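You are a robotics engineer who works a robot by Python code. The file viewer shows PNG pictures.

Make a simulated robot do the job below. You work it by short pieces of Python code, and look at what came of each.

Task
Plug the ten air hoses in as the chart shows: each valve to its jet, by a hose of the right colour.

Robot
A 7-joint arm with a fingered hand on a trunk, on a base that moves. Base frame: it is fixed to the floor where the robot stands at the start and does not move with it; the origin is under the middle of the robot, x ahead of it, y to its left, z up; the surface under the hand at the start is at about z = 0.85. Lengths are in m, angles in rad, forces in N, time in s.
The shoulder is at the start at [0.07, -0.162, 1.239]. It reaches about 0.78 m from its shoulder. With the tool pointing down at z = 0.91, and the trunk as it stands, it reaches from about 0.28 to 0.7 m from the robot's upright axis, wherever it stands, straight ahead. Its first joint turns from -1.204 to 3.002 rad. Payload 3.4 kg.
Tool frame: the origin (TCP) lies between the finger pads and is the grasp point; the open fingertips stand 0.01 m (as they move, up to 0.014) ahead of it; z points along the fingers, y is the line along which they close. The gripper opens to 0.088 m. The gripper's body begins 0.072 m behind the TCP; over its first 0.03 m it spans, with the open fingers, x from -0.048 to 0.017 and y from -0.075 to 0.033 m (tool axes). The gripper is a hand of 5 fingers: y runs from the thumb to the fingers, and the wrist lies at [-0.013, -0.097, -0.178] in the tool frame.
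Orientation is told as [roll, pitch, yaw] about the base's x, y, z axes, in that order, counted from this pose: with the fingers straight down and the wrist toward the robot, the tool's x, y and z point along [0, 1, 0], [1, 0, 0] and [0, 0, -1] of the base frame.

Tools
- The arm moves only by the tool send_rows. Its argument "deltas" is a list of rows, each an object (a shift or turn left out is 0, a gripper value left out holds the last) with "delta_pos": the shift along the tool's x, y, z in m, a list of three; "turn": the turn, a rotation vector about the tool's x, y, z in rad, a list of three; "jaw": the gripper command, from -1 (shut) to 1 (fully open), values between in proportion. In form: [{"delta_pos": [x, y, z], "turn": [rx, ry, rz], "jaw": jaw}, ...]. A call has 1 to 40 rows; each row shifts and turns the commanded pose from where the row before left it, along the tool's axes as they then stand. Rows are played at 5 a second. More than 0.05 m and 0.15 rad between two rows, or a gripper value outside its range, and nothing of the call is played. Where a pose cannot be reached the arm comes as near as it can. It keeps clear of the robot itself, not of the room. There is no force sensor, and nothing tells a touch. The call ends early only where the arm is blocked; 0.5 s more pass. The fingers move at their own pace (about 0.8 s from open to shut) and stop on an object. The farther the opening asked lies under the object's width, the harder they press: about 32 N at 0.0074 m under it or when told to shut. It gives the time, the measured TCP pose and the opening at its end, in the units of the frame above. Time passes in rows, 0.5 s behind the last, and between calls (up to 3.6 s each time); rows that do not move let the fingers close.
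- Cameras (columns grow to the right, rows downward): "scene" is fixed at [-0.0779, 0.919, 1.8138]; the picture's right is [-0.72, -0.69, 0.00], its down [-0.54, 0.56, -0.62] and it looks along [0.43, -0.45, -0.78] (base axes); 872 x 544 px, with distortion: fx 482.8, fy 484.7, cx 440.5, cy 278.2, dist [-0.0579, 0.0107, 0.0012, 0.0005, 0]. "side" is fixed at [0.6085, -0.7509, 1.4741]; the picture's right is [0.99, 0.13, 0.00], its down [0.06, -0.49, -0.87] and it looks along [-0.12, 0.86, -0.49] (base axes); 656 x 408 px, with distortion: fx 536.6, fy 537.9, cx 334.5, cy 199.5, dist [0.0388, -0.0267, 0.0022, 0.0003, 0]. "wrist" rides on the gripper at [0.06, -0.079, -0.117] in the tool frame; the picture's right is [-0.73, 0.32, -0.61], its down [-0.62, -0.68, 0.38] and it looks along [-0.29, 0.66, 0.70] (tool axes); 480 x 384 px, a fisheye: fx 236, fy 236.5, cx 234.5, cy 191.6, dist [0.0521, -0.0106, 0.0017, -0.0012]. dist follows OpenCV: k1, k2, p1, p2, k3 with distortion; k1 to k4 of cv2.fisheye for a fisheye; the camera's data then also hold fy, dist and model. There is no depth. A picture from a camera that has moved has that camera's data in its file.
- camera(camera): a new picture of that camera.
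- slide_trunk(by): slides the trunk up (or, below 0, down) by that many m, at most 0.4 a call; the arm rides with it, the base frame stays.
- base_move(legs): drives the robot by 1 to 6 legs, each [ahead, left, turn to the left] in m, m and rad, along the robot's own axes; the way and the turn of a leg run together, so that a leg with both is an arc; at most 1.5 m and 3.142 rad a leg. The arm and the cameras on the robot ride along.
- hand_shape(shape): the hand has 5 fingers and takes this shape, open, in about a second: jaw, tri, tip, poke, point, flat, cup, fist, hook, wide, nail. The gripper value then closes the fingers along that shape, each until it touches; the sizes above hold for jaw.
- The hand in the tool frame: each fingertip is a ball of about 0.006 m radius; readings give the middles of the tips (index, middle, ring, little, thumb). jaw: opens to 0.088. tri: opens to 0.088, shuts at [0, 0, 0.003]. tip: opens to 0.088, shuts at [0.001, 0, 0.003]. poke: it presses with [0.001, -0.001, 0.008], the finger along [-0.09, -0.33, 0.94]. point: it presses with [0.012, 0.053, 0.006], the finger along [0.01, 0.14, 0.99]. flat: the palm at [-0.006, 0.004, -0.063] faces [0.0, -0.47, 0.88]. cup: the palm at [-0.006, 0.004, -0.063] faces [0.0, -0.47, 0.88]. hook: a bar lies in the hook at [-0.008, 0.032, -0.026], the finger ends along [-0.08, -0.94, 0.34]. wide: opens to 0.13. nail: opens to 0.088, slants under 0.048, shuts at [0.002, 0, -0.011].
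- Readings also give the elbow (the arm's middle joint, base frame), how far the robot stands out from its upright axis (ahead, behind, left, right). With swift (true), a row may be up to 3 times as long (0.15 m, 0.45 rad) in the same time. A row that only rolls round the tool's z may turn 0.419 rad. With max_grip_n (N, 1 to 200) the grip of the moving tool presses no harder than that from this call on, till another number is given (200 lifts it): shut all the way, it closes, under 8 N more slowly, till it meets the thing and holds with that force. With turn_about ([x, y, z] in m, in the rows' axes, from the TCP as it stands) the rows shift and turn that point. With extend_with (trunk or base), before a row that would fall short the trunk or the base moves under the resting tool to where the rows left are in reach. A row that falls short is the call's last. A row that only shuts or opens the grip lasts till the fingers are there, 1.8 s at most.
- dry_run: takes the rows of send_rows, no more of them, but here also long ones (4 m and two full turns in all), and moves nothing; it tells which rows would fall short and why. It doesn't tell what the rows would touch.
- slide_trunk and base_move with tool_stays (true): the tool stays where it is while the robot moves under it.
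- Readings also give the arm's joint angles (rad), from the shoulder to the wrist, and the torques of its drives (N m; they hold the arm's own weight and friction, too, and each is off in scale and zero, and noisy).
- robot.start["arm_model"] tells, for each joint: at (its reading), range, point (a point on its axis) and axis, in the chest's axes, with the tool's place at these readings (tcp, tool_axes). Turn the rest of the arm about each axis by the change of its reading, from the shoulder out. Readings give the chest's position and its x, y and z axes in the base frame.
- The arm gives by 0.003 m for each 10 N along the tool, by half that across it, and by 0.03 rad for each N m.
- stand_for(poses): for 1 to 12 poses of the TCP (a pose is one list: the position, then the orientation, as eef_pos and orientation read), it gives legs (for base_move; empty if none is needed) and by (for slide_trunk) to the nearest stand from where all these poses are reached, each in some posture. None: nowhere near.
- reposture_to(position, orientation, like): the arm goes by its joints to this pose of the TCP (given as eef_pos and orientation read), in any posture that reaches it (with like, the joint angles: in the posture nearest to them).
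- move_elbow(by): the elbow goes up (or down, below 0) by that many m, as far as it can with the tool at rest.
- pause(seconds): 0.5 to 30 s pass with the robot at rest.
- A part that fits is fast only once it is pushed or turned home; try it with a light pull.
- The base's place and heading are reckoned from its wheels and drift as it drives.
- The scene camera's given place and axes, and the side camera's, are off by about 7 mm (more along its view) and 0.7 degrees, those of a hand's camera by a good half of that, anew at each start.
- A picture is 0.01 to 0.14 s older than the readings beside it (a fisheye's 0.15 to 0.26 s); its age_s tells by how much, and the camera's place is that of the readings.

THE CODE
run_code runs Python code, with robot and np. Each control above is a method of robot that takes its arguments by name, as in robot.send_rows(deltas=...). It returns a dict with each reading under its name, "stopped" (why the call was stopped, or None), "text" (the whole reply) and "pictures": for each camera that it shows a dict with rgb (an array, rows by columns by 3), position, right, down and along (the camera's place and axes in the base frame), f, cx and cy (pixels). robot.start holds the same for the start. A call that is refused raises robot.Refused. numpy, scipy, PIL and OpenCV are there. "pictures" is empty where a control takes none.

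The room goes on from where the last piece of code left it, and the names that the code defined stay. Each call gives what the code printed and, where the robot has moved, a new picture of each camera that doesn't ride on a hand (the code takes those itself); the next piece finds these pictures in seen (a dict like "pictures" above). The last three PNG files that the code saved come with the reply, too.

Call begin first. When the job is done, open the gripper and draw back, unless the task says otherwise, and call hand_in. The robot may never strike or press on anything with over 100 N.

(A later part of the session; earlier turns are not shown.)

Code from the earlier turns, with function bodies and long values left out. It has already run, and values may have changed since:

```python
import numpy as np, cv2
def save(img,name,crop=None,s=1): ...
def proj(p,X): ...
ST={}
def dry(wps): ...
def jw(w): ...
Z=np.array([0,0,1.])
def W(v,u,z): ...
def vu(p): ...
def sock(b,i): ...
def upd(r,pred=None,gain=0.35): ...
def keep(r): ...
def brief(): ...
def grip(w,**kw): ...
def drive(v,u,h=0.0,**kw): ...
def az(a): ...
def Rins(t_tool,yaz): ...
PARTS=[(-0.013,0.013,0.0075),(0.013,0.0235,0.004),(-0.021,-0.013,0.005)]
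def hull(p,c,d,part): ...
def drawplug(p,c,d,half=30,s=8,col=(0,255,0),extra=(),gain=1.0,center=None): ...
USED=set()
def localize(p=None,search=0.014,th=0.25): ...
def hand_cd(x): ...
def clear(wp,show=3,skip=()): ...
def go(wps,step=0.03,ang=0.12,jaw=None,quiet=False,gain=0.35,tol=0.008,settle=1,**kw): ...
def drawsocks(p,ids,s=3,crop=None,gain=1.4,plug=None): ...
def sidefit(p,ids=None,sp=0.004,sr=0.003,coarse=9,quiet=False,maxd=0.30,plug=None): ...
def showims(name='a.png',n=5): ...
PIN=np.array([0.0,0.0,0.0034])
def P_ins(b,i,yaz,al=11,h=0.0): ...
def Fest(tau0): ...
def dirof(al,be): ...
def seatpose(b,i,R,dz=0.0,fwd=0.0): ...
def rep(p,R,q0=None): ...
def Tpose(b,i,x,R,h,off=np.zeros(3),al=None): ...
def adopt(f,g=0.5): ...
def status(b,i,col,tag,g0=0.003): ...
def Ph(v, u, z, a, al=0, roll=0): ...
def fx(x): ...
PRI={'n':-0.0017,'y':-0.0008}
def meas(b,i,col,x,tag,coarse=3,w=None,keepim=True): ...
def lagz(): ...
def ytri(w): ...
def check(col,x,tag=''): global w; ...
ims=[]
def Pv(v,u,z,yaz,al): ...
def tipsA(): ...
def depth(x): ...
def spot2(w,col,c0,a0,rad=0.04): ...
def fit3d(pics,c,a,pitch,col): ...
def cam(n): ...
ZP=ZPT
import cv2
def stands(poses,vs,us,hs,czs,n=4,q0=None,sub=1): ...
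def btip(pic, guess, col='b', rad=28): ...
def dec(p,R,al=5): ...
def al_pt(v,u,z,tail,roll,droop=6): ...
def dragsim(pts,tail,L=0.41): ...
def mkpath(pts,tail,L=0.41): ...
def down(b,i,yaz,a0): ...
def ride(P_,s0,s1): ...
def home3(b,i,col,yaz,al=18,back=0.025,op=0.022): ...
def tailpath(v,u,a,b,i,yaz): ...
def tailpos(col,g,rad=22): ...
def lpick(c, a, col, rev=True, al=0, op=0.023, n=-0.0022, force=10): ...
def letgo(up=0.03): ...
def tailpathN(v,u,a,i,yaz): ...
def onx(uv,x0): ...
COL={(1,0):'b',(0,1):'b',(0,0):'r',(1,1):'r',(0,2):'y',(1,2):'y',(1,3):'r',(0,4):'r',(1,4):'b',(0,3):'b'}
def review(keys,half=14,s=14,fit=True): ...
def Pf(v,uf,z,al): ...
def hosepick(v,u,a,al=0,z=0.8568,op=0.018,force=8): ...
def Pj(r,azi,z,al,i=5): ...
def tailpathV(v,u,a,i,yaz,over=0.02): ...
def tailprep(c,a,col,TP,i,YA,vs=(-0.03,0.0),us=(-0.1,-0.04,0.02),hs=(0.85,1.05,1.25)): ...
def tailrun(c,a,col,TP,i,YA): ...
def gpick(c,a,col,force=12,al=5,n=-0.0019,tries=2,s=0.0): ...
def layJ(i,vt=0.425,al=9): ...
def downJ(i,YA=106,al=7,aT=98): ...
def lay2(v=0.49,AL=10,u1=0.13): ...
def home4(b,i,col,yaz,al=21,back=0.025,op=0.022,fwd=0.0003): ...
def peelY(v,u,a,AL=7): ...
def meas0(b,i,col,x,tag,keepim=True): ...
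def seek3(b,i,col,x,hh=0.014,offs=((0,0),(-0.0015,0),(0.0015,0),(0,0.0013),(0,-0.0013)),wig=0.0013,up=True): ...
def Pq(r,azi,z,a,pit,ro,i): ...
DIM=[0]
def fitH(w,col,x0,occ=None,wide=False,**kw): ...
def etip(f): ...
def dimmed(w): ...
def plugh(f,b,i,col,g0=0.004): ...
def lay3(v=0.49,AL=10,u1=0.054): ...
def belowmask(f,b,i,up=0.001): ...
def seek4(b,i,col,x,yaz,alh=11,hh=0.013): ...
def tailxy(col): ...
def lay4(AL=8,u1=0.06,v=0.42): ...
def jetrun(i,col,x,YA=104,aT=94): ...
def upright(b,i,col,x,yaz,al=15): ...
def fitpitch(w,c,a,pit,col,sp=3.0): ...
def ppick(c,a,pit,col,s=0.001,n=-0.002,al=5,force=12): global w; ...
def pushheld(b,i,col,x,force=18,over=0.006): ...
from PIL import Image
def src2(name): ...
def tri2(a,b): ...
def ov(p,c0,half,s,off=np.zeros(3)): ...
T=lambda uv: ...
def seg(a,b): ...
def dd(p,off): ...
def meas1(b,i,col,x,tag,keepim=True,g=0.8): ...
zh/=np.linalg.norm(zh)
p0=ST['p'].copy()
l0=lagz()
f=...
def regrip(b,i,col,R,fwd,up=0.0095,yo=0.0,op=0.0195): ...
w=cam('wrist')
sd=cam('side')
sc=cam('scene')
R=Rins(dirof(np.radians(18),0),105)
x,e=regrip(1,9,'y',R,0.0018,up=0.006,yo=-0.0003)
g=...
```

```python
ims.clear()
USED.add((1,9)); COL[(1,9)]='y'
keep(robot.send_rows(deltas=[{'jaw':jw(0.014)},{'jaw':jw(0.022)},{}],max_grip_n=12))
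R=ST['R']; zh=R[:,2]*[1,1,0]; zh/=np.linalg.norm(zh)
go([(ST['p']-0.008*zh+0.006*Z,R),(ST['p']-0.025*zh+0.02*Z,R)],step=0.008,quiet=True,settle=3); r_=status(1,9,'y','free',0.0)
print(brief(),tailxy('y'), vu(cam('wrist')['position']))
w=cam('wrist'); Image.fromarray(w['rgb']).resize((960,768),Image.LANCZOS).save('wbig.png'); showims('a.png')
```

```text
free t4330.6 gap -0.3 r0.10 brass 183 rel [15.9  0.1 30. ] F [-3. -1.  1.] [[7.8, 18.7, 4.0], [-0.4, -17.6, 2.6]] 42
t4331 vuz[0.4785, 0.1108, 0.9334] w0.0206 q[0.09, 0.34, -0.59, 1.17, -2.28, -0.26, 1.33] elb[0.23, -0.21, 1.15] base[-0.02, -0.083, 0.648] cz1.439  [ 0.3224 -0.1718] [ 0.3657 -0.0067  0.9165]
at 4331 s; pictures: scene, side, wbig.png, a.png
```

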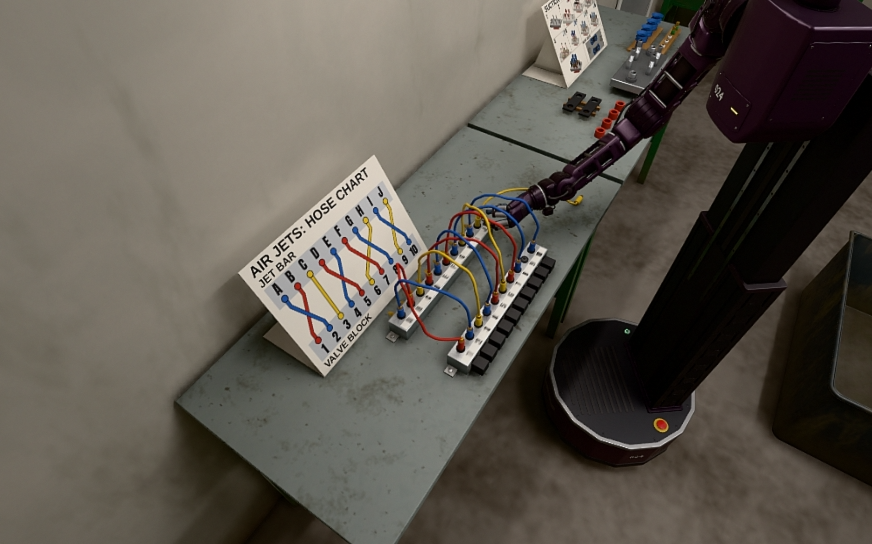

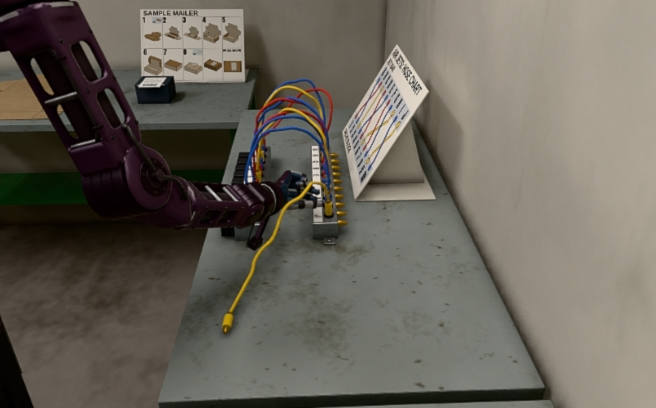

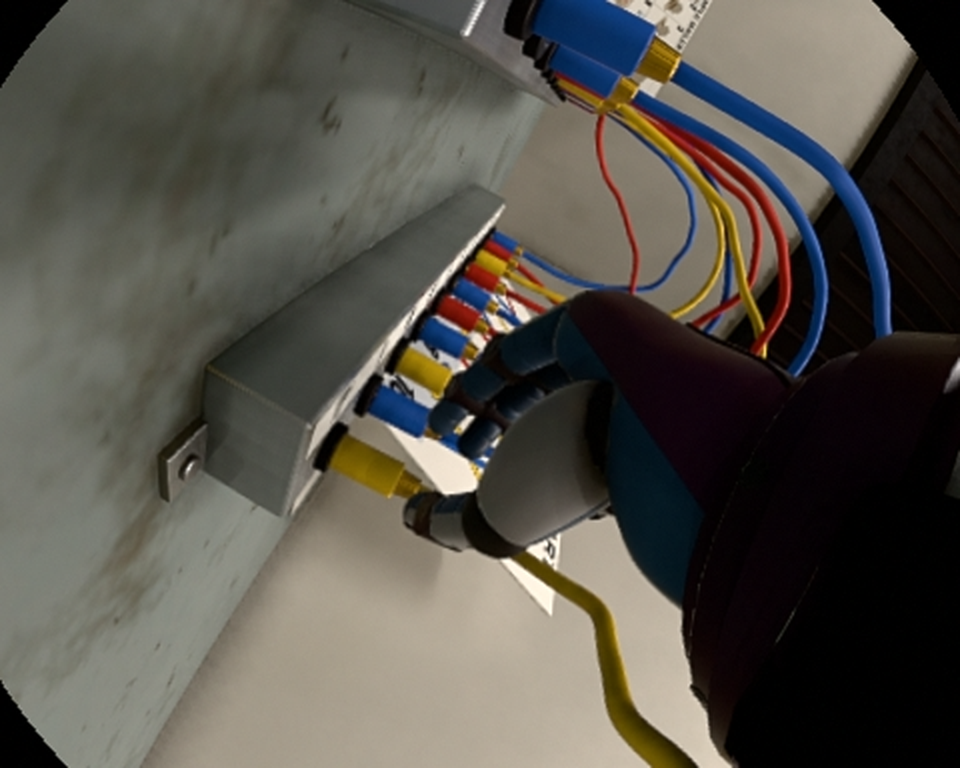

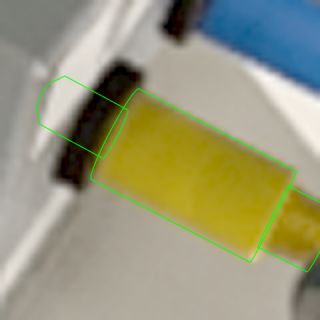

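```python
wp=[Pv(0.455,0.102,0.955,102,22),Pv(0.445,0.088,1.0,100,25),Pv(0.435,0.065,1.05,100,27),Pv(0.42,0.0,1.09,100,30)]
clear([(ST['p'],ST['R'])]+wp,3); print(dry(wp).split('fingertips')[0])
go(wp,step=0.015,quiet=True,settle=3)
sc=cam('scene'); sd=cam('side'); tl=tailxy('y'); print(tl)
c,d,a,pit=fit3d([sc,sd],W(tl[0]+0.003,tl[1]+0.02,ZP+0.003),262,10,'y')
print(brief())
Image.fromarray(np.hstack([drawplug(sd,c,d,40,8,gain=1.4),drawplug(sc,c,d,40,8,gain=1.4)])).save('a.png')
```

```text
clear [('plug0_9', 27, 'imcp', '3/17'), ('plug1_8', 36, 'idip', '0/17'), ('plug1_9', 37, 'mdip', '0/17')]
every row is in reach

[ 0.3226 -0.1715]
fit3d [ 0.3235 -0.1584  0.8591] [267.3  -1.1] r0.13
t4336 vuz[0.4165, 0.002, 1.0896] w0.0206 q[-0.44, 0.1, 0.14, 2.27, -2.58, 0.74, 1.48] elb[0.07, -0.26, 1.15] base[-0.02, -0.083, 0.648] cz1.438
at 4336 s; pictures: scene, side, a.png
```

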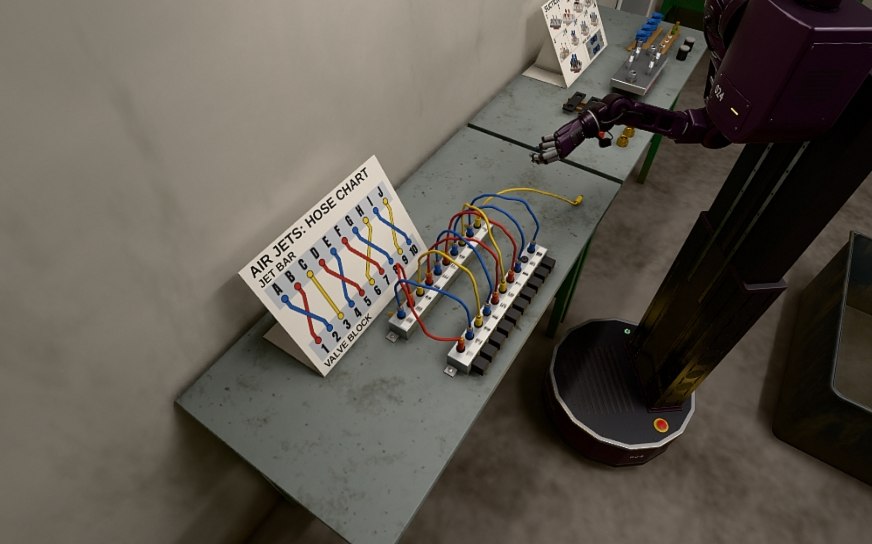

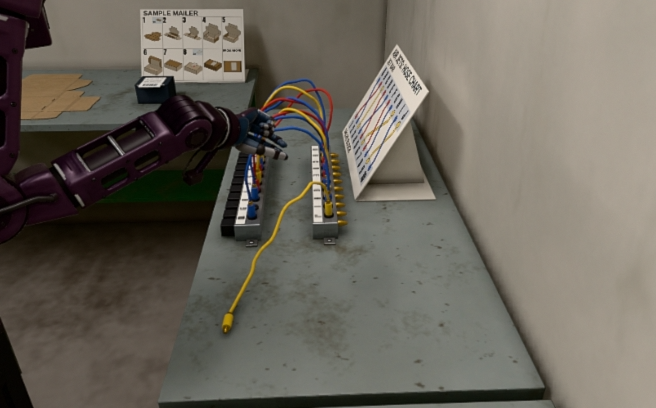

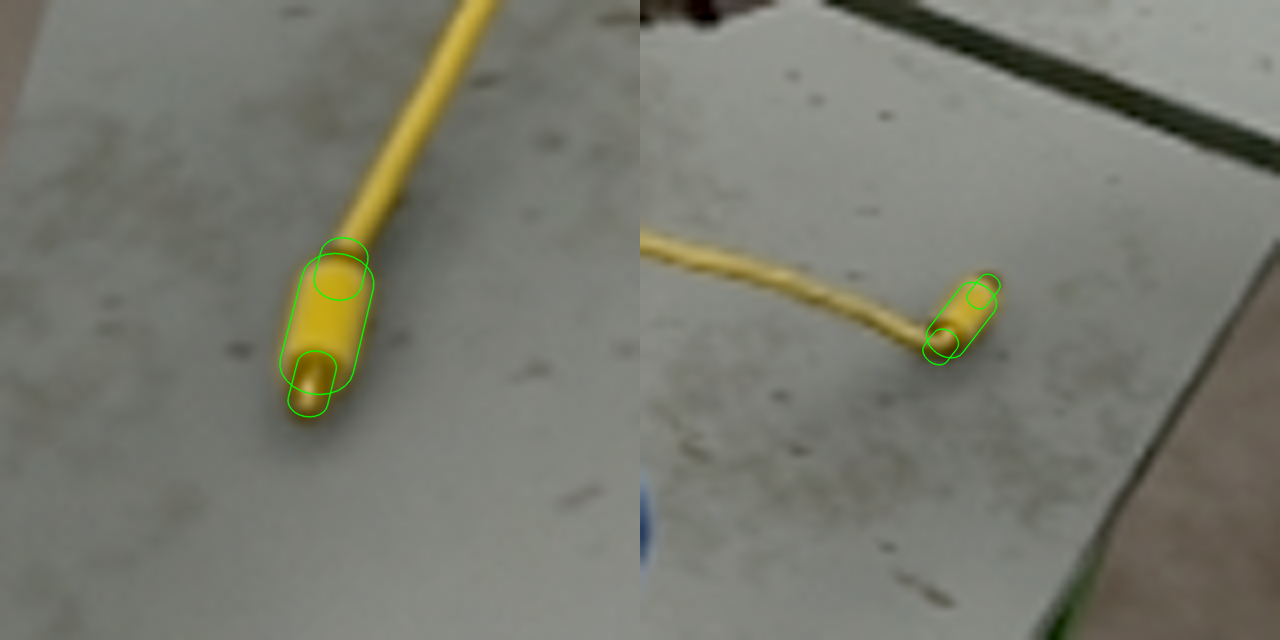

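```python
v,u,_=vu(c); a=a%360; c=W(v,u,ZP)
TP=tailpathN(v,u,a,8,90)
full=[Ph(v,u,ZP,a,5)]+TP+[P_ins(0,8,90,12,0.01),P_ins(0,8,90,18,0.0)]; clear(full,4)
for p_,R_ in TP: print(dec(p_,R_))
o=stands(full,(-0.09,-0.06,-0.03),(-0.16,-0.1,-0.04,0.02),(0.7,0.85,1.05,1.25),[1.44],q0=[0.6,1.0,-1.7,1.0,-0.8,0.9,0.6],n=6)
```

```text
clear [('plug0_9', 1, 'thip', '44/44'), ('plug0_7', 2, 'idip', '44/44'), ('vsock', 11, 'idip', '44/44'), ('valve', 15, 'idip', '44/44')]
[ 0.321 -0.133  0.905] a 264 pitch 42 roll -0 y [-0.99  0.11 -0.  ] z [ 0.07  0.6  -0.8 ]
None
[ 0.304 -0.068  0.97 ] a 254 pitch 66 roll -13 y [-0.88  0.47 -0.09] z [ 0.45  0.76 -0.47]
None
[ 0.345 -0.002  1.   ] a 224 pitch 62 roll -8 y [-0.6   0.8  -0.07] z [ 0.7   0.48 -0.54]
None
[0.305 0.064 1.02 ] a 200 pitch 62 roll -2 y [-0.32  0.95 -0.01] z [ 0.8   0.26 -0.54]
None
[0.3   0.124 1.025] a 190 pitch 62 roll -0 y [-0.17  0.98 -0.  ] z [ 0.83  0.15 -0.54]
None
[0.318 0.154 1.005] a 186 pitch 66 roll -6 y [-0.02  1.   -0.04] z [ 0.88 -0.01 -0.48]
None
[0.34  0.154 0.97 ] a 186 pitch 72 roll -6 y [-0.01  1.   -0.03] z [ 0.92 -0.   -0.39]
None
[-0.06 -0.1   0.7   1.44] [0.42, 0.53, 0.85, 0.59, 0.44, 0.53, 0.49, 0.55, 0.48, 0.5] [ 0.8  0.8 -1.9  1.1 -1.1  1.   0.7] [ 0.1  0.1 -0.8  1.  -1.6 -0.8  0.7]
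[-0.06 -0.16  0.85  1.44] [0.47, 0.64, 0.8, 0.58, 0.49, 0.51, 0.48, 0.52, 0.42, 0.45] [ 0.7  0.9 -1.8  1.1 -1.   0.9  0.8] [ 0.2  0.  -0.8  0.9 -1.5 -0.8  0.7]
[-0.03 -0.1   0.7   1.44] [0.49, 0.63, 0.78, 0.53, 0.41, 0.5, 0.48, 0.53, 0.45, 0.47] [ 0.7  0.9 -1.8  1.2 -1.2  0.9  0.8] [ 0.1  0.1 -0.9  1.1 -1.6 -0.8  0.7]
[-0.09 -0.16  0.85  1.44] [0.39, 0.54, 0.88, 0.65, 0.53, 0.52, 0.5, 0.54, 0.45, 0.48] [ 0.7  0.8 -1.9  0.9 -0.9  1.   0.6] [ 0.3  0.1 -0.8  0.8 -1.5 -0.8  0.8]
[-0.03 -0.16  0.85  1.44] [0.53, 0.73, 0.73, 0.52, 0.46, 0.51, 0.45, 0.49, 0.39, 0.41] [ 0.7  0.9 -1.8  1.2 -1.1  0.9  0.9] [ 0.2  0.  -0.8  0.9 -1.6 -0.9  0.7]
[-0.09 -0.1   0.85  1.44] [0.41, 0.46, 0.75, 0.64, 0.44, 0.45, 0.47, 0.57, 0.56, 0.58] [ 0.7  0.9 -1.8  1.  -0.9  1.   0.6] [ 0.1  0.2 -0.6  1.1 -1.6 -0.7  0.7]
at 4336 s; pictures: none, as the robot has not moved
```

```python
drive(-0.05,-0.115,0.75)
rep(*Ph(v+0.01,u+0.01,1.04,a-10,5),q0=[0.75,0.85,-1.85,1.1,-1.1,0.95,0.75])
go([Ph(v+0.002,u+0.022,0.935,a,5)],quiet=True,settle=3,jaw=jw(0.027))
w=localize(cam('wrist'),0.025); c,d,a,e=spot2(w,'y',c,a,0.04)
v,u,_=vu(c); TP=tailpathN(v,u,a,8,90)
t=dry([Ph(v,u,ZP,a,5)]+TP+[P_ins(0,8,90,12,0.01)]); print(t.split('fingertips')[0]); save(w['rgb'],'a.png',None,1.5); print(brief())
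```

```text
drive t4337 vuz[0.3754, 0.0159, 1.0899] w0.0206 q[-0.43, 0.1, 0.14, 2.27, -2.58, 0.74, 1.48] elb[0.06, -0.28, 1.15] base[-0.053, -0.113, 0.75] cz1.438 
like [ 1.14  1.32 -1.88  1.82 -1.17  1.1   1.23] 0.32
repost t4340 vuz[0.3337, -0.1483, 1.0429] w0.0206 q[1.06, 1.32, -1.79, 1.84, -1.19, 1.11, 1.26] elb[0.37, -0.34, 1.38] base[-0.053, -0.113, 0.75] cz1.439 
localize: too few sockets 0
spot [ 0.3216 -0.1632  0.8578] 266.9 r0.10 1584
every row is in reach

t4343 vuz[0.3275, -0.1347, 0.9379] w0.0267 q[0.91, 1.02, -1.87, 1.51, -1.21, 1.0, 1.03] elb[0.38, -0.27, 1.32] base[-0.053, -0.113, 0.75] cz1.439
at 4343 s; pictures: scene, side, a.png
```

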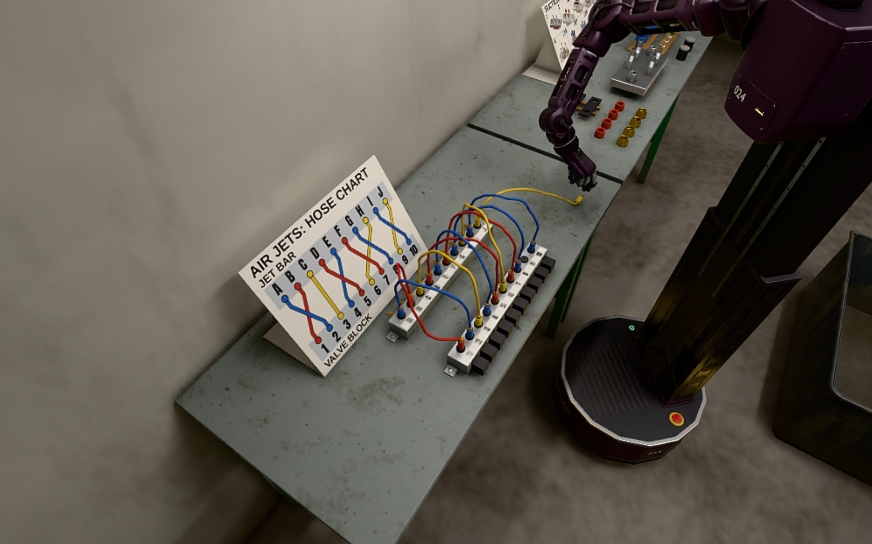

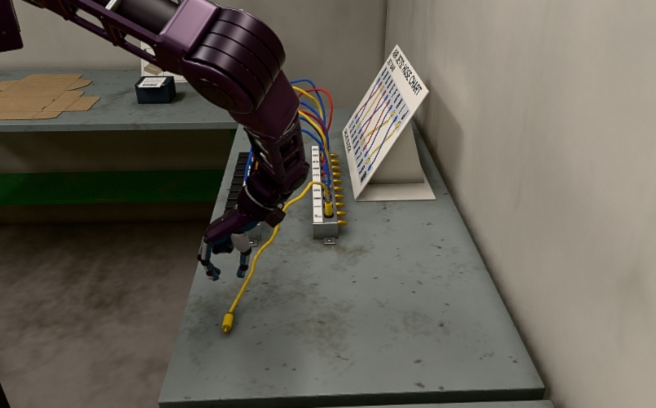

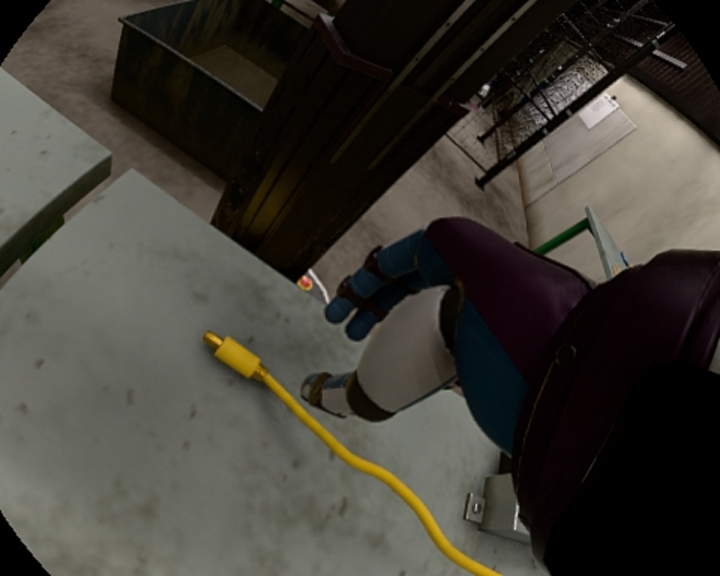

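```python
cT,aT_=c.copy(),a
ims.clear()
go([Ph(v+0.002,u+0.03,0.97,a,5)]+TP[1:-1],step=0.025,ang=0.1,quiet=True,settle=3,jaw=jw(0.013))
w=cam('wrist'); f=sidefit(w,sp=0.008,sr=0.008,coarse=8,maxd=0.33)
Image.fromarray(drawsocks(f,[(b,i) for b in (0,1) for i in range(10)],3)).save('a.png'); print(brief())
```

```text
sidefit n 88 good 79 shift [-1.2 -1.2 -0.1] rot [ 0.3 -1.8  5.2] sd [1.2 0.5 0.6] bias 0.1
t4350 vuz[0.3132, 0.1539, 1.0067] w0.0119 q[-0.02, 0.19, -0.76, 1.73, -0.88, -0.9, -0.1] elb[0.15, -0.2, 1.13] base[-0.053, -0.113, 0.75] cz1.438
at 4350 s; pictures: scene, side, a.png
```

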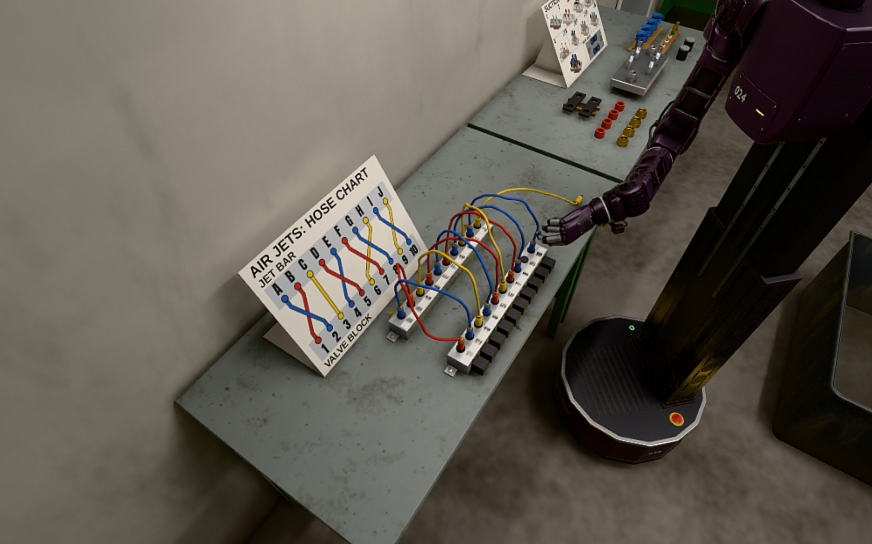

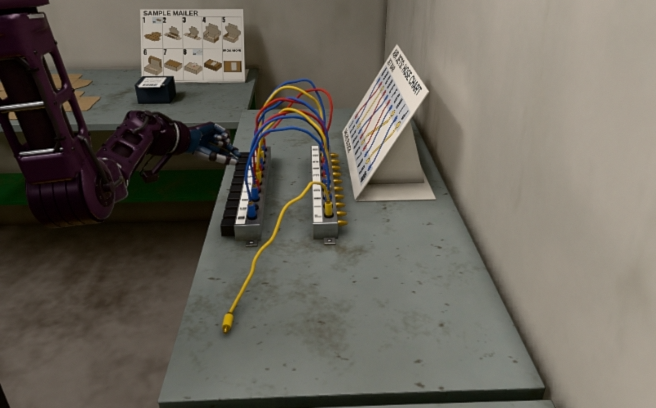

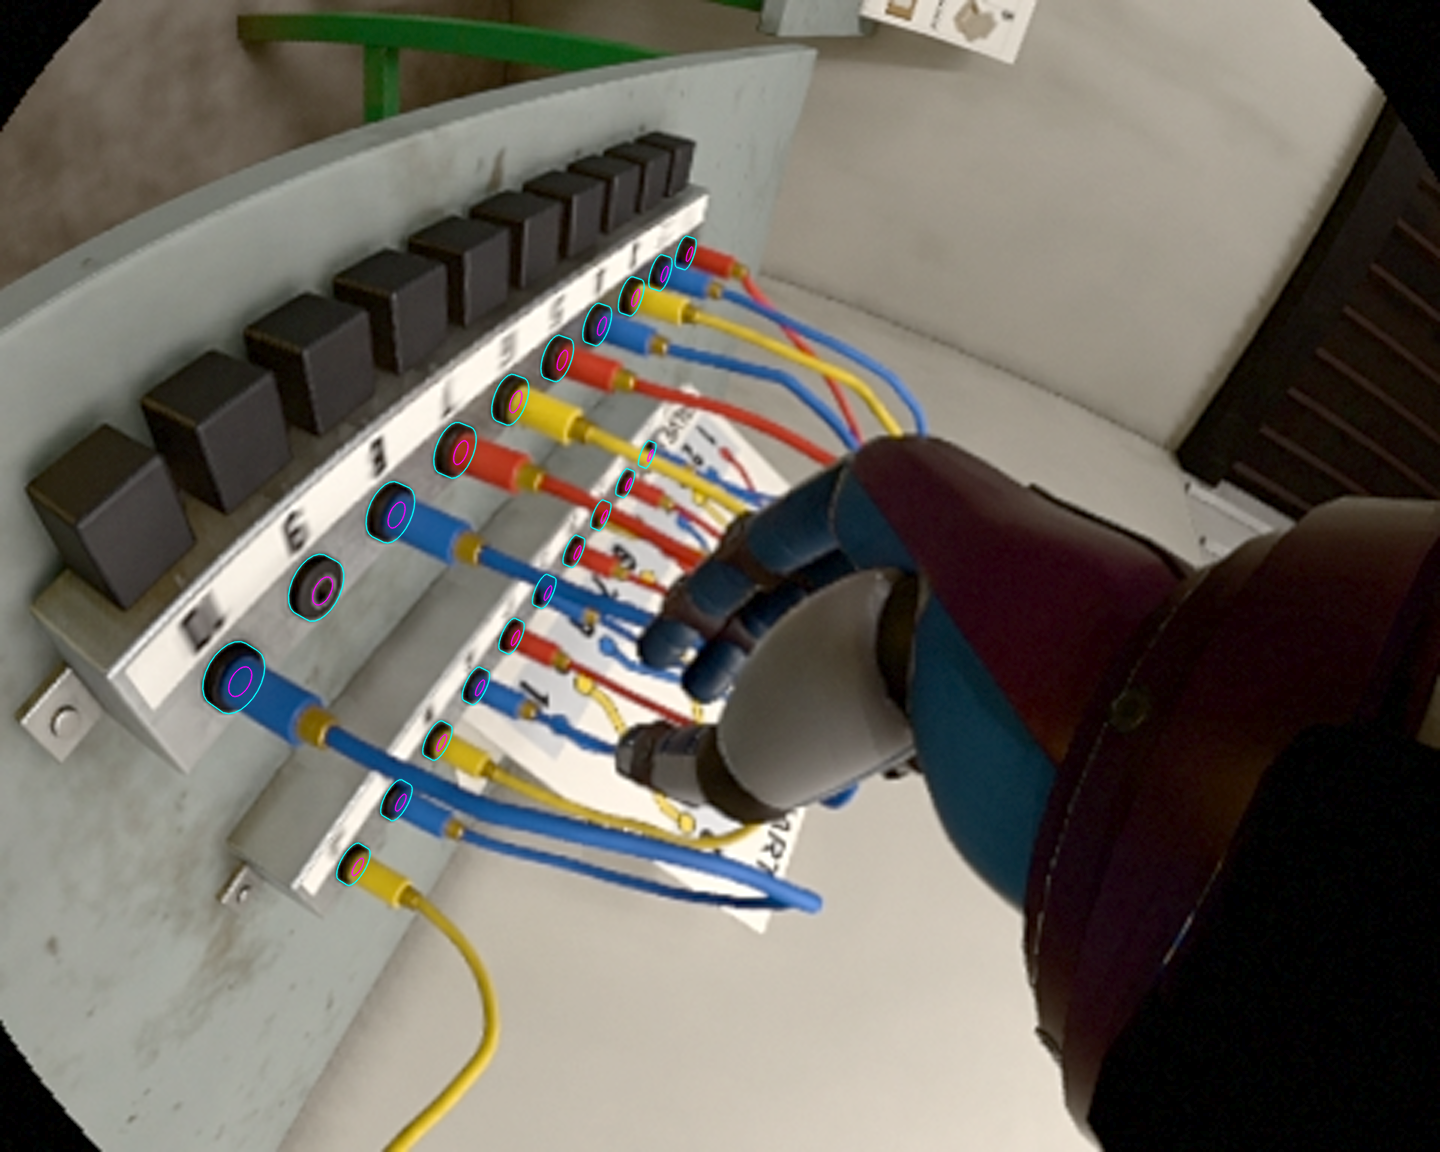

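```python
adopt(f,0.9)
go([TP[-1]],step=0.015,quiet=True,settle=3); f=sidefit(cam('wrist'),sp=0.008,sr=0.006,coarse=4,maxd=0.33)
adopt(f,0.5)
go([P_ins(0,8,90,13,0.028),P_ins(0,8,90,13,0.013)],step=0.01,quiet=True,settle=3)
w=cam('wrist'); f=sidefit(w,coarse=4,maxd=0.24); f2=sidefit(w,sp=0.008,sr=0.006,coarse=4,maxd=0.33)
def ov2(p,ctr,half,s,socks,plug=None,off=np.zeros(3)):
    im=cv2.resize(np.clip(p['rgb'].astype(float)*1.5,0,255).astype(np.uint8),None,fx=s,fy=s,interpolation=cv2.INTER_CUBIC)
    T=lambda uv: np.round(((uv+0.5)*s-0.5)*16).astype(np.int32); c0=np.round(proj(p,ctr[None])[0]).astype(int)
    for k in socks: cv2.polylines(im,[T(hull(p,sock(*k),Z,(-0.005,0,0.010)))],True,(0,255,255),1,cv2.LINE_AA,4)
    if plug is not None:
        for part in PARTS: cv2.polylines(im,[T(hull(p,plug[0],plug[1],part))],True,(0,255,0),1,cv2.LINE_AA,4)
    for t in w['tips'][[0,1,4]]:
        P=w['tp']+off+w['tR']@t; uv=proj(p,P[None])[0]; r=0.006*p['f']/np.linalg.norm(P-p['position'])
        cv2.circle(im,tuple(T(uv)),int(r*s*16),(255,0,255),1,cv2.LINE_AA,4)
    return im[(c0[1]-half)*s:(c0[1]+half)*s,(c0[0]-half)*s:(c0[0]+half)*s]
sd=cam('side'); sc=cam('scene'); S3=[(0,7),(0,8),(0,9)]
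Image.fromarray(np.hstack([ov2(sd,sock(0,8)+0.02*Z,25,16,S3),ov2(sc,sock(0,8)+0.02*Z,25,16,S3)])).save('b.png')
Image.fromarray(drawsocks(f,[(b,i) for b in (0,1) for i in range(10)],3)).save('a.png'); print(brief())
```

```text
sidefit n 136 good 116 shift [ 0.7 -0.2  0.3] rot [ 4.  -3.3  6.9] sd [0.3 0.3 0.2] bias 0.0
sidefit n 68 good 59 shift [ 0.6 -0.1 -0.9] rot [ 0.3 -0.2  0.9] sd [0.5 0.4 0.1] bias -0.13
sidefit n 145 good 126 shift [ 1.   0.1 -0.9] rot [ 0.5 -2.9  6.3] sd [0.2 0.2 0.1] bias -0.25
t4353 vuz[0.3406, 0.153, 0.9242] w0.0119 q[0.12, 0.09, -0.87, 1.03, -1.6, -0.87, 0.67] elb[0.16, -0.16, 1.13] base[-0.054, -0.114, 0.75] cz1.438
at 4353 s; pictures: scene, side, b.png, a.png
```

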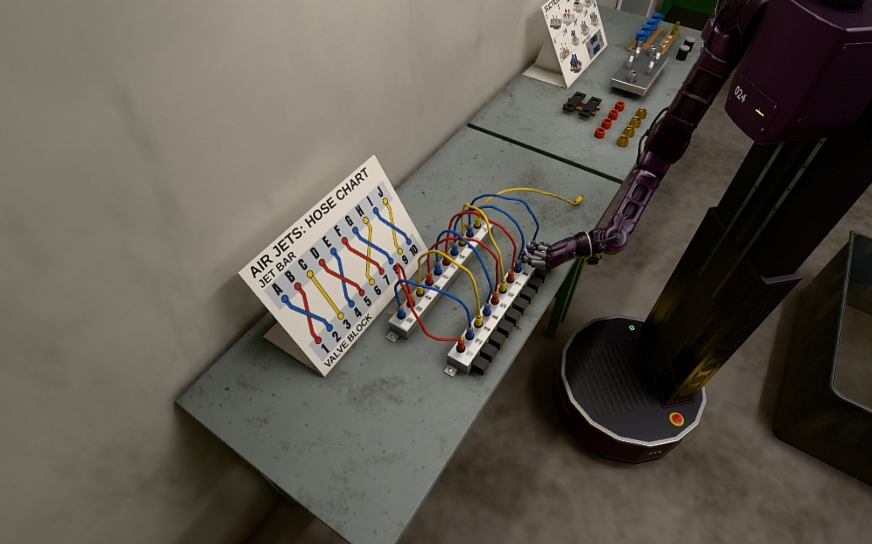

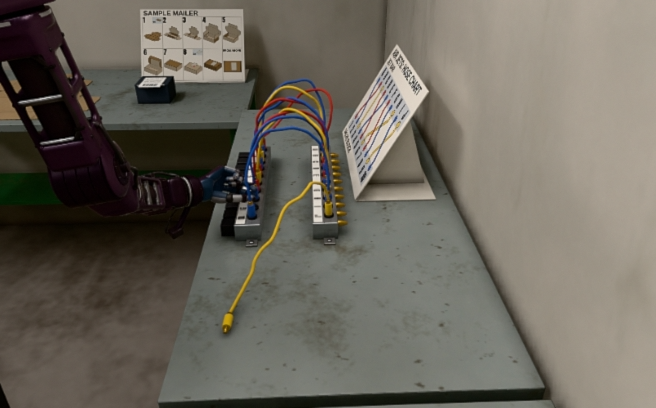

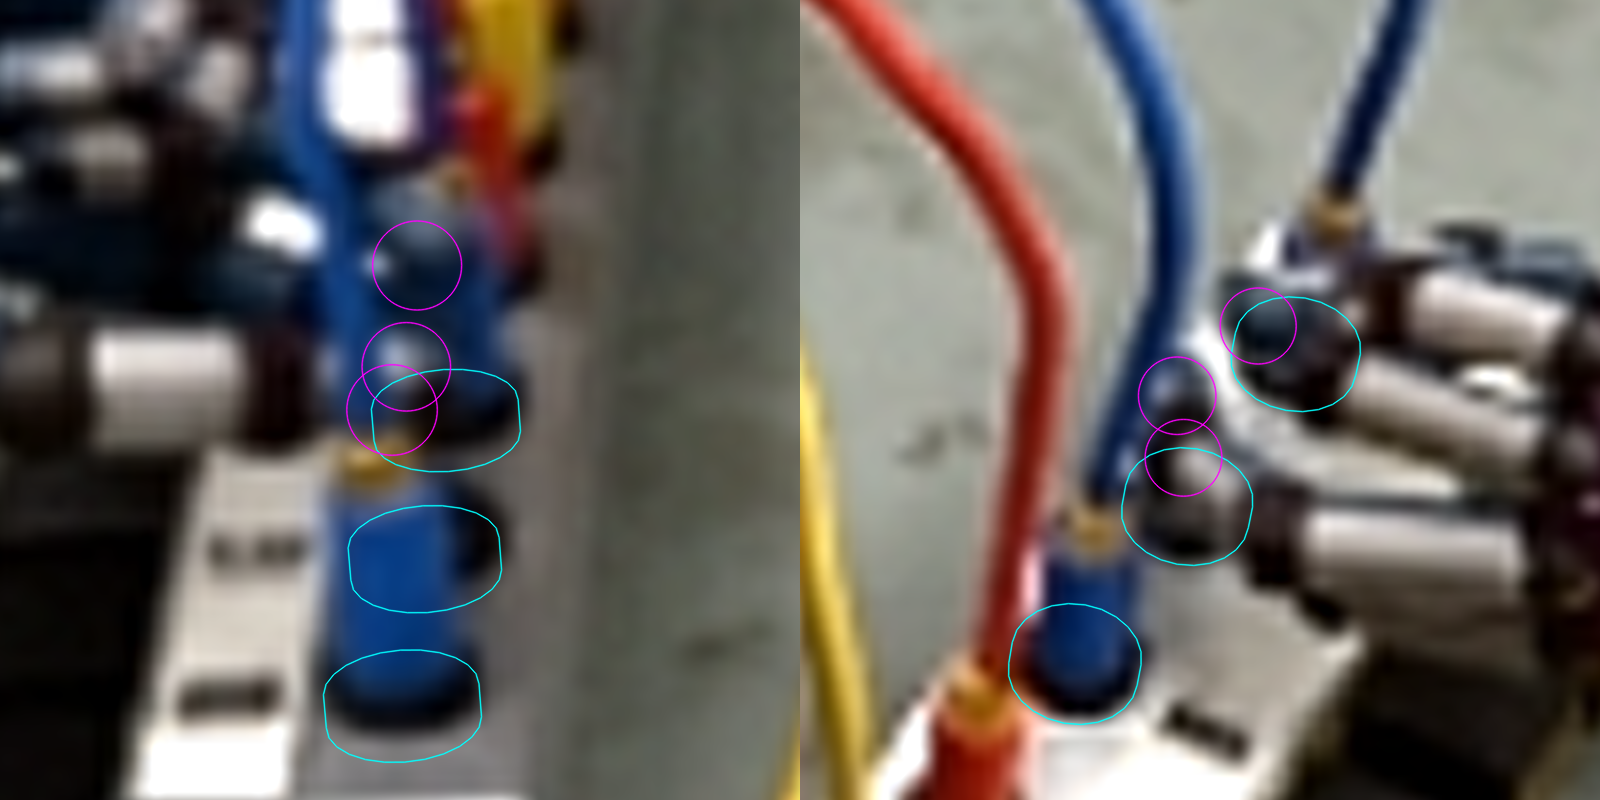

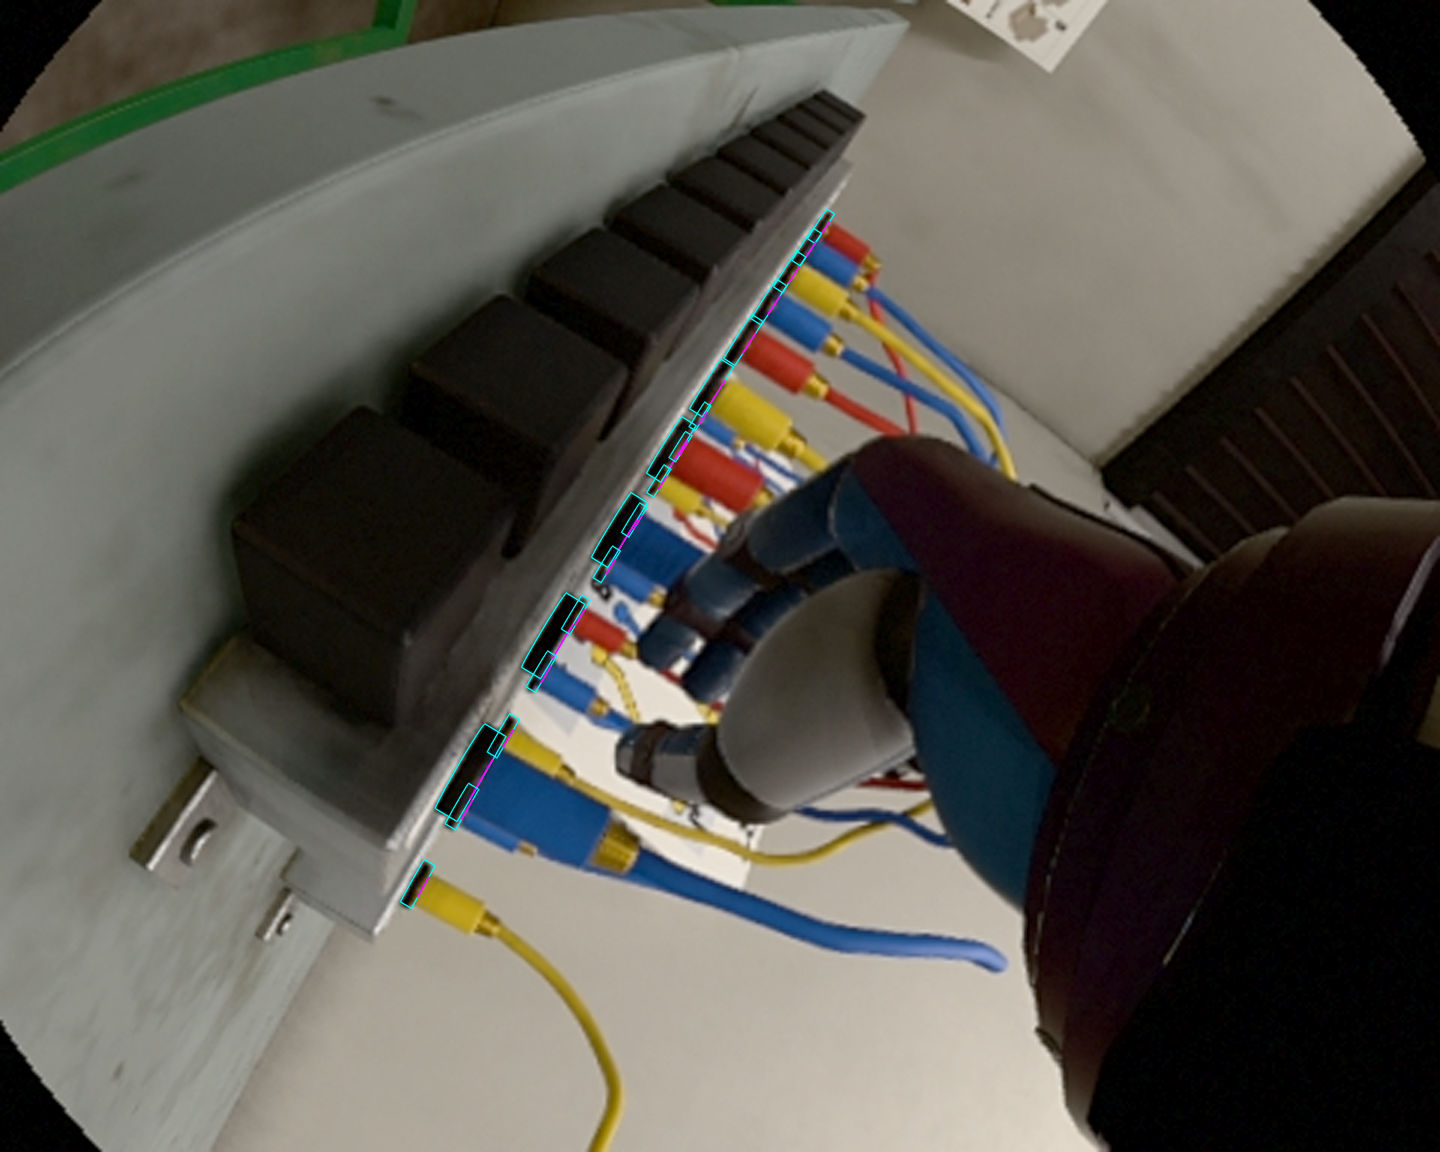

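```python
adopt(f2,0.7)
go([P_ins(0,8,90,13,0.03)]+TP[:0:-1]+[Ph(v+0.002,u+0.03,0.97,a,5),Ph(v+0.002,u+0.022,0.935,a,5)],step=0.022,ang=0.1,quiet=True,settle=3)
grip(0.027)
w=cam('wrist'); c,d,a,e=spot2(w,'y',cT,aT_,0.04)
v,u,_=vu(c); TP=tailpathN(v,u,a,8,90)
t=dry([Ph(v,u,ZP,a,5)]+TP+[P_ins(0,8,90,13,0.01)]); print(t.split('fingertips')[0]); print(brief())
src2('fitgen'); print(PRI,DIM)
```

```text
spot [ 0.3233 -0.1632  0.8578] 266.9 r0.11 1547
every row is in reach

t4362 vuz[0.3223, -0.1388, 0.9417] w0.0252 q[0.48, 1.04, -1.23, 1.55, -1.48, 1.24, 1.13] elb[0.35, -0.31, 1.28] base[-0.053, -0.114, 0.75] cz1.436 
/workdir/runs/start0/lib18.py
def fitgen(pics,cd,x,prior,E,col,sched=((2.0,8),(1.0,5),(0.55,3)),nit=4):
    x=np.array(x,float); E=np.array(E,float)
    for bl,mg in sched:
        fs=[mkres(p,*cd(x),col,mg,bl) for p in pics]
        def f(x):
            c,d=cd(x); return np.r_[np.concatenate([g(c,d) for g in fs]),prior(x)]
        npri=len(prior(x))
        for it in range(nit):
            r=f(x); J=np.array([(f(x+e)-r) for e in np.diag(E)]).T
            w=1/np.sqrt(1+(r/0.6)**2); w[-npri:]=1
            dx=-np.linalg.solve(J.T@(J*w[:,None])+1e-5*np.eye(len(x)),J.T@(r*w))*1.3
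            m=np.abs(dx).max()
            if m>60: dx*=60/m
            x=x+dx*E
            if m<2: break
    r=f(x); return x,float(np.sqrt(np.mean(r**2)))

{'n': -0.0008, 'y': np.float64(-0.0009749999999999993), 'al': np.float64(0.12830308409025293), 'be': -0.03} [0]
at 4362 s; pictures: scene, side
```

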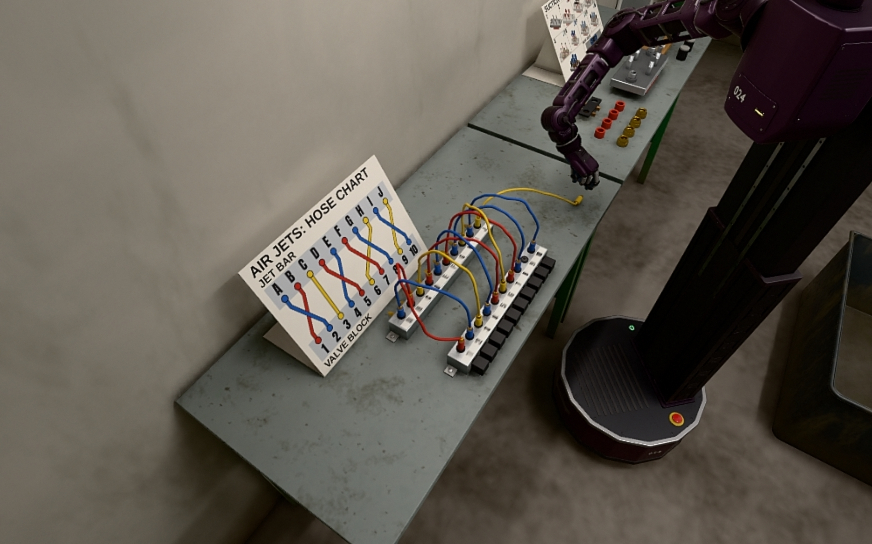

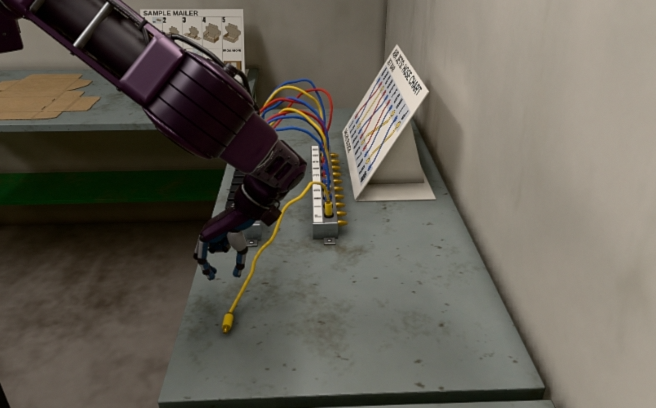

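```python
upd(robot.move_elbow(by=0.04)); print(brief())
def seek5(b,i,col,x,yaz,alh=13,hh=0.012):
    Re=lambda x: Rins(dirof(float(np.clip(x[3],np.radians(alh),np.radians(30))),0.7*x[4]),yaz)
    lost=lambda x: ST['he']>0.34 or x[3]<np.radians(-8) or x[3]>np.radians(40) or x[0]<-0.0065
    R=Re(x); go([Tpose(b,i,x,R,0.03),Tpose(b,i,x,R,hh)+(0.01,)],step=0.02,ang=0.09,quiet=True,settle=3)
    x,e,f,good=meas(b,i,col,x,'high',3)
    if lost(x): return False,x
    if good and np.linalg.norm(f['dx'][:2])<0.0035: adopt(f,0.6)
    ray=ST['ray']; ST['tau0']=np.array(ST['r']['joint torques'])
    for o in (0,-0.0015,0.0015):
        R=Re(x); go([Tpose(b,i,x,R,0.003,off=o*ray)],step=0.006,quiet=True,gain=0,settle=3); x,e=meas0(b,i,col,x,'low'); ST['tau0']=np.array(ST['r']['joint torques'])
        if lost(x): return False,x
        if np.linalg.norm((e-o*ray)[:2])>0.0025:
            go([(ST['p']+0.8*(o*ray+0.003*Z-e),R)],step=0.006,quiet=True,gain=0,settle=2); x,e=meas0(b,i,col,x,'low2',False)
        ptop=ST['p']+0.7*(o*ray-e)*[1,1,0]; pd=ptop-(e[2]+0.0022)*Z; go([(ptop-0.001*Z,R),(pd,R)],step=0.003,quiet=True,gain=0,settle=0); xx=x
        for k in range(3):
            pd=pd-0.0012*Z; go([(pd+0.0012*az(t),R) for t in np.arange(5)*(80 if k%2==0 else -80)+200]+[(pd,R)],step=0.005,quiet=True,gain=0,settle=2); xx,e=meas0(b,i,col,xx,'in')
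            if e[2]<-0.0042 or Fest(ST['tau0'])[2]<-6 or xx[0]<x[0]-0.0025: break
        if e[2]<-0.002 and np.linalg.norm(e[:2])<0.005: ST['e']=e; return True,xx
        go([(ST['p']+(ptop[2]-ST['p'][2])*Z,R)],step=0.004,quiet=True,gain=0,settle=3); x,e=meas0(b,i,col,xx,'up',False)
    go([(ST['p']+0.006*Z,R)],quiet=True,gain=0); return False,x
def straighten(b,i,col,x,n=3,al=None):
    for k in range(n):
        ch,dh=hand_cd(x); dw=ST['R']@dh; sh=0.023*dw*[1,1,0]; R=ST['R']
        pd=ST['p']+0.85*sh-0.0011*Z
        go([(pd,R)]+[(pd+0.0008*az(t),R) for t in (0,120,240,0)]+[(pd,R)],step=0.003,quiet=True,gain=0,settle=2)
        x,e=meas0(b,i,col,x,'str')
        if ST['he']>0.34 or Fest(ST['tau0'])[2]<-7 or e[2]<-0.007 or np.linalg.norm(e[:2])>0.005: break
    return x,e
ims.clear(); DIM[0]=0; ok=False
x=gpick(c,a,'y',n=-0.002)
go(TP[:2],step=0.02,ang=0.09,quiet=True,settle=2); x=check('y',x,'p2')
if ST['he']<0.27:
    go(TP[2:-2],step=0.02,ang=0.09,quiet=True,settle=0); go(TP[-2:],step=0.012,ang=0.09,quiet=True,settle=2); DIM[0]=112; x=check('y',x,'over')
    if ST['he']<0.3 and x[3]>np.radians(-8):
        ok,x=seek5(0,8,'y',x,90); print('ok',ok)
        if ok: x,e=straighten(0,8,'y',x)
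print(brief(),tipsA()[[0,1,4]].tolist()); showims('a.png')
```

```text
t4363 vuz[0.3224, -0.1386, 0.9416] w0.0255 q[0.87, 1.05, -1.8, 1.55, -1.25, 1.02, 1.08] elb[0.38, -0.28, 1.32] base[-0.053, -0.114, 0.75] cz1.438 
plug [ 0.3234 -0.163   0.8578] 267.0 res 0.086 moved [0.2 0.2 0. ]
   down [-0.9 -1.6  0.2] [ 5.  -1.5] r0.09
   down [-0.8 -1.9  0. ] [ 4.9 -1.6] r0.09
   shut [-0.5 -1.7 -1.1] [ 4.9 -4.8] r0.09 tips y -1.1 0.0094
   lifted [-0.8 -1.8 -0.9] [ 4.5 -3.4] r0.08 ty -0.4 w 0.0088
   depth [1.1 2.  1.8] [[6.7, 10.1, 3.4], [-6.4, 11.2, 3.3], [-0.2, -11.4, 3.6]]
   p2 [-0.7 -1.9 -0.8] [ 7.  -2.9] r0.11 ty -0.4 w 0.0088
   over [-0.9 -1.3 -0.8] [ 6.1 -2. ] r0.18 ty -1.2 w 0.0083
   high [-0.5 -1.4 -0.9] [ 3.6 -2.5] r0.16 ray -1.2 side 2.3 z 12.5 tilt [-9. -1.] 79 [-1.3  1.  -0.2]
   low [-0.8 -1.3 -0.8] [ 3.4 -3. ] r0.18 ray 0.1 side -0.3 z 3.8 tilt [-9. -1.] F [ 0. -0.  0.]
   in [-2.8 -1.6 -0.9] [10.4 -2.9] r0.20 ray 1.4 side -1.7 z 0.1 tilt [-2. -1.] F [ -1.  -2. -10.]
   up [ 0.2 -1.2 -0.9] [-4.1 -1.8] r0.21 ray -2.9 side -0.7 z 1.5 tilt [-17.  -0.] F [-0. -0.  0.]
   low [-0.4 -1.2 -0.8] [ 0.4 -2. ] r0.20 ray -1.3 side -3.5 z 1.9 tilt [-13.  -1.] F [-0. -0. -0.]
   low2 [ 0.1 -1.5 -0.8] [-0.1 -2.4] r0.17 ray -1.1 side 1.6 z 2.8 tilt [-13.  -1.] F [-0.  0.  0.]
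   in [-2.1 -1.6 -0.8] [ 8.1 -2.7] r0.17 ray 0.9 side -1.6 z -0.5 tilt [-5. -1.] F [-1. -1. -7.]
   up [-0.6 -1.2 -0.9] [ 1.4 -2.5] r0.18 ray -1.0 side -0.4 z 3.8 tilt [-11.  -1.] F [0. 1. 0.]
   low [ 0.2 -1.5 -0.7] [-1.7 -2.2] r0.19 ray -2.2 side 1.5 z 2.4 tilt [-14.  -0.] F [-0.  0.  0.]
   low2 [-1.2 -1.6 -0.8] [-1.1 -1.8] r0.21 ray 2.9 side -0.3 z 4.3 tilt [-14.  -0.] F [ 1.  0. -1.]
   in [-3.5 -1.6 -0.9] [ 7.7 -3.1] r0.20 ray 4.5 side -2.7 z 0.6 tilt [-5. -1.] F [ 0. -1. -6.]
   up [-2.1 -1.3 -0.8] [ 2.4 -2.4] r0.20 ray 3.4 side -2.0 z 3.0 tilt [-10.  -1.] F [ 0. -0. -1.]
ok False
t4400 vuz[0.351, 0.1571, 0.9291] w0.0078 q[0.13, 0.09, -0.83, 1.02, -1.66, -0.86, 0.72] elb[0.16, -0.15, 1.13] base[-0.054, -0.113, 0.75] cz1.438  [[6.0, 9.7, 4.4], [-8.2, 9.6, 2.7], [0.3, -11.8, 3.7]]
at 4400 s; pictures: scene, side, a.png
```

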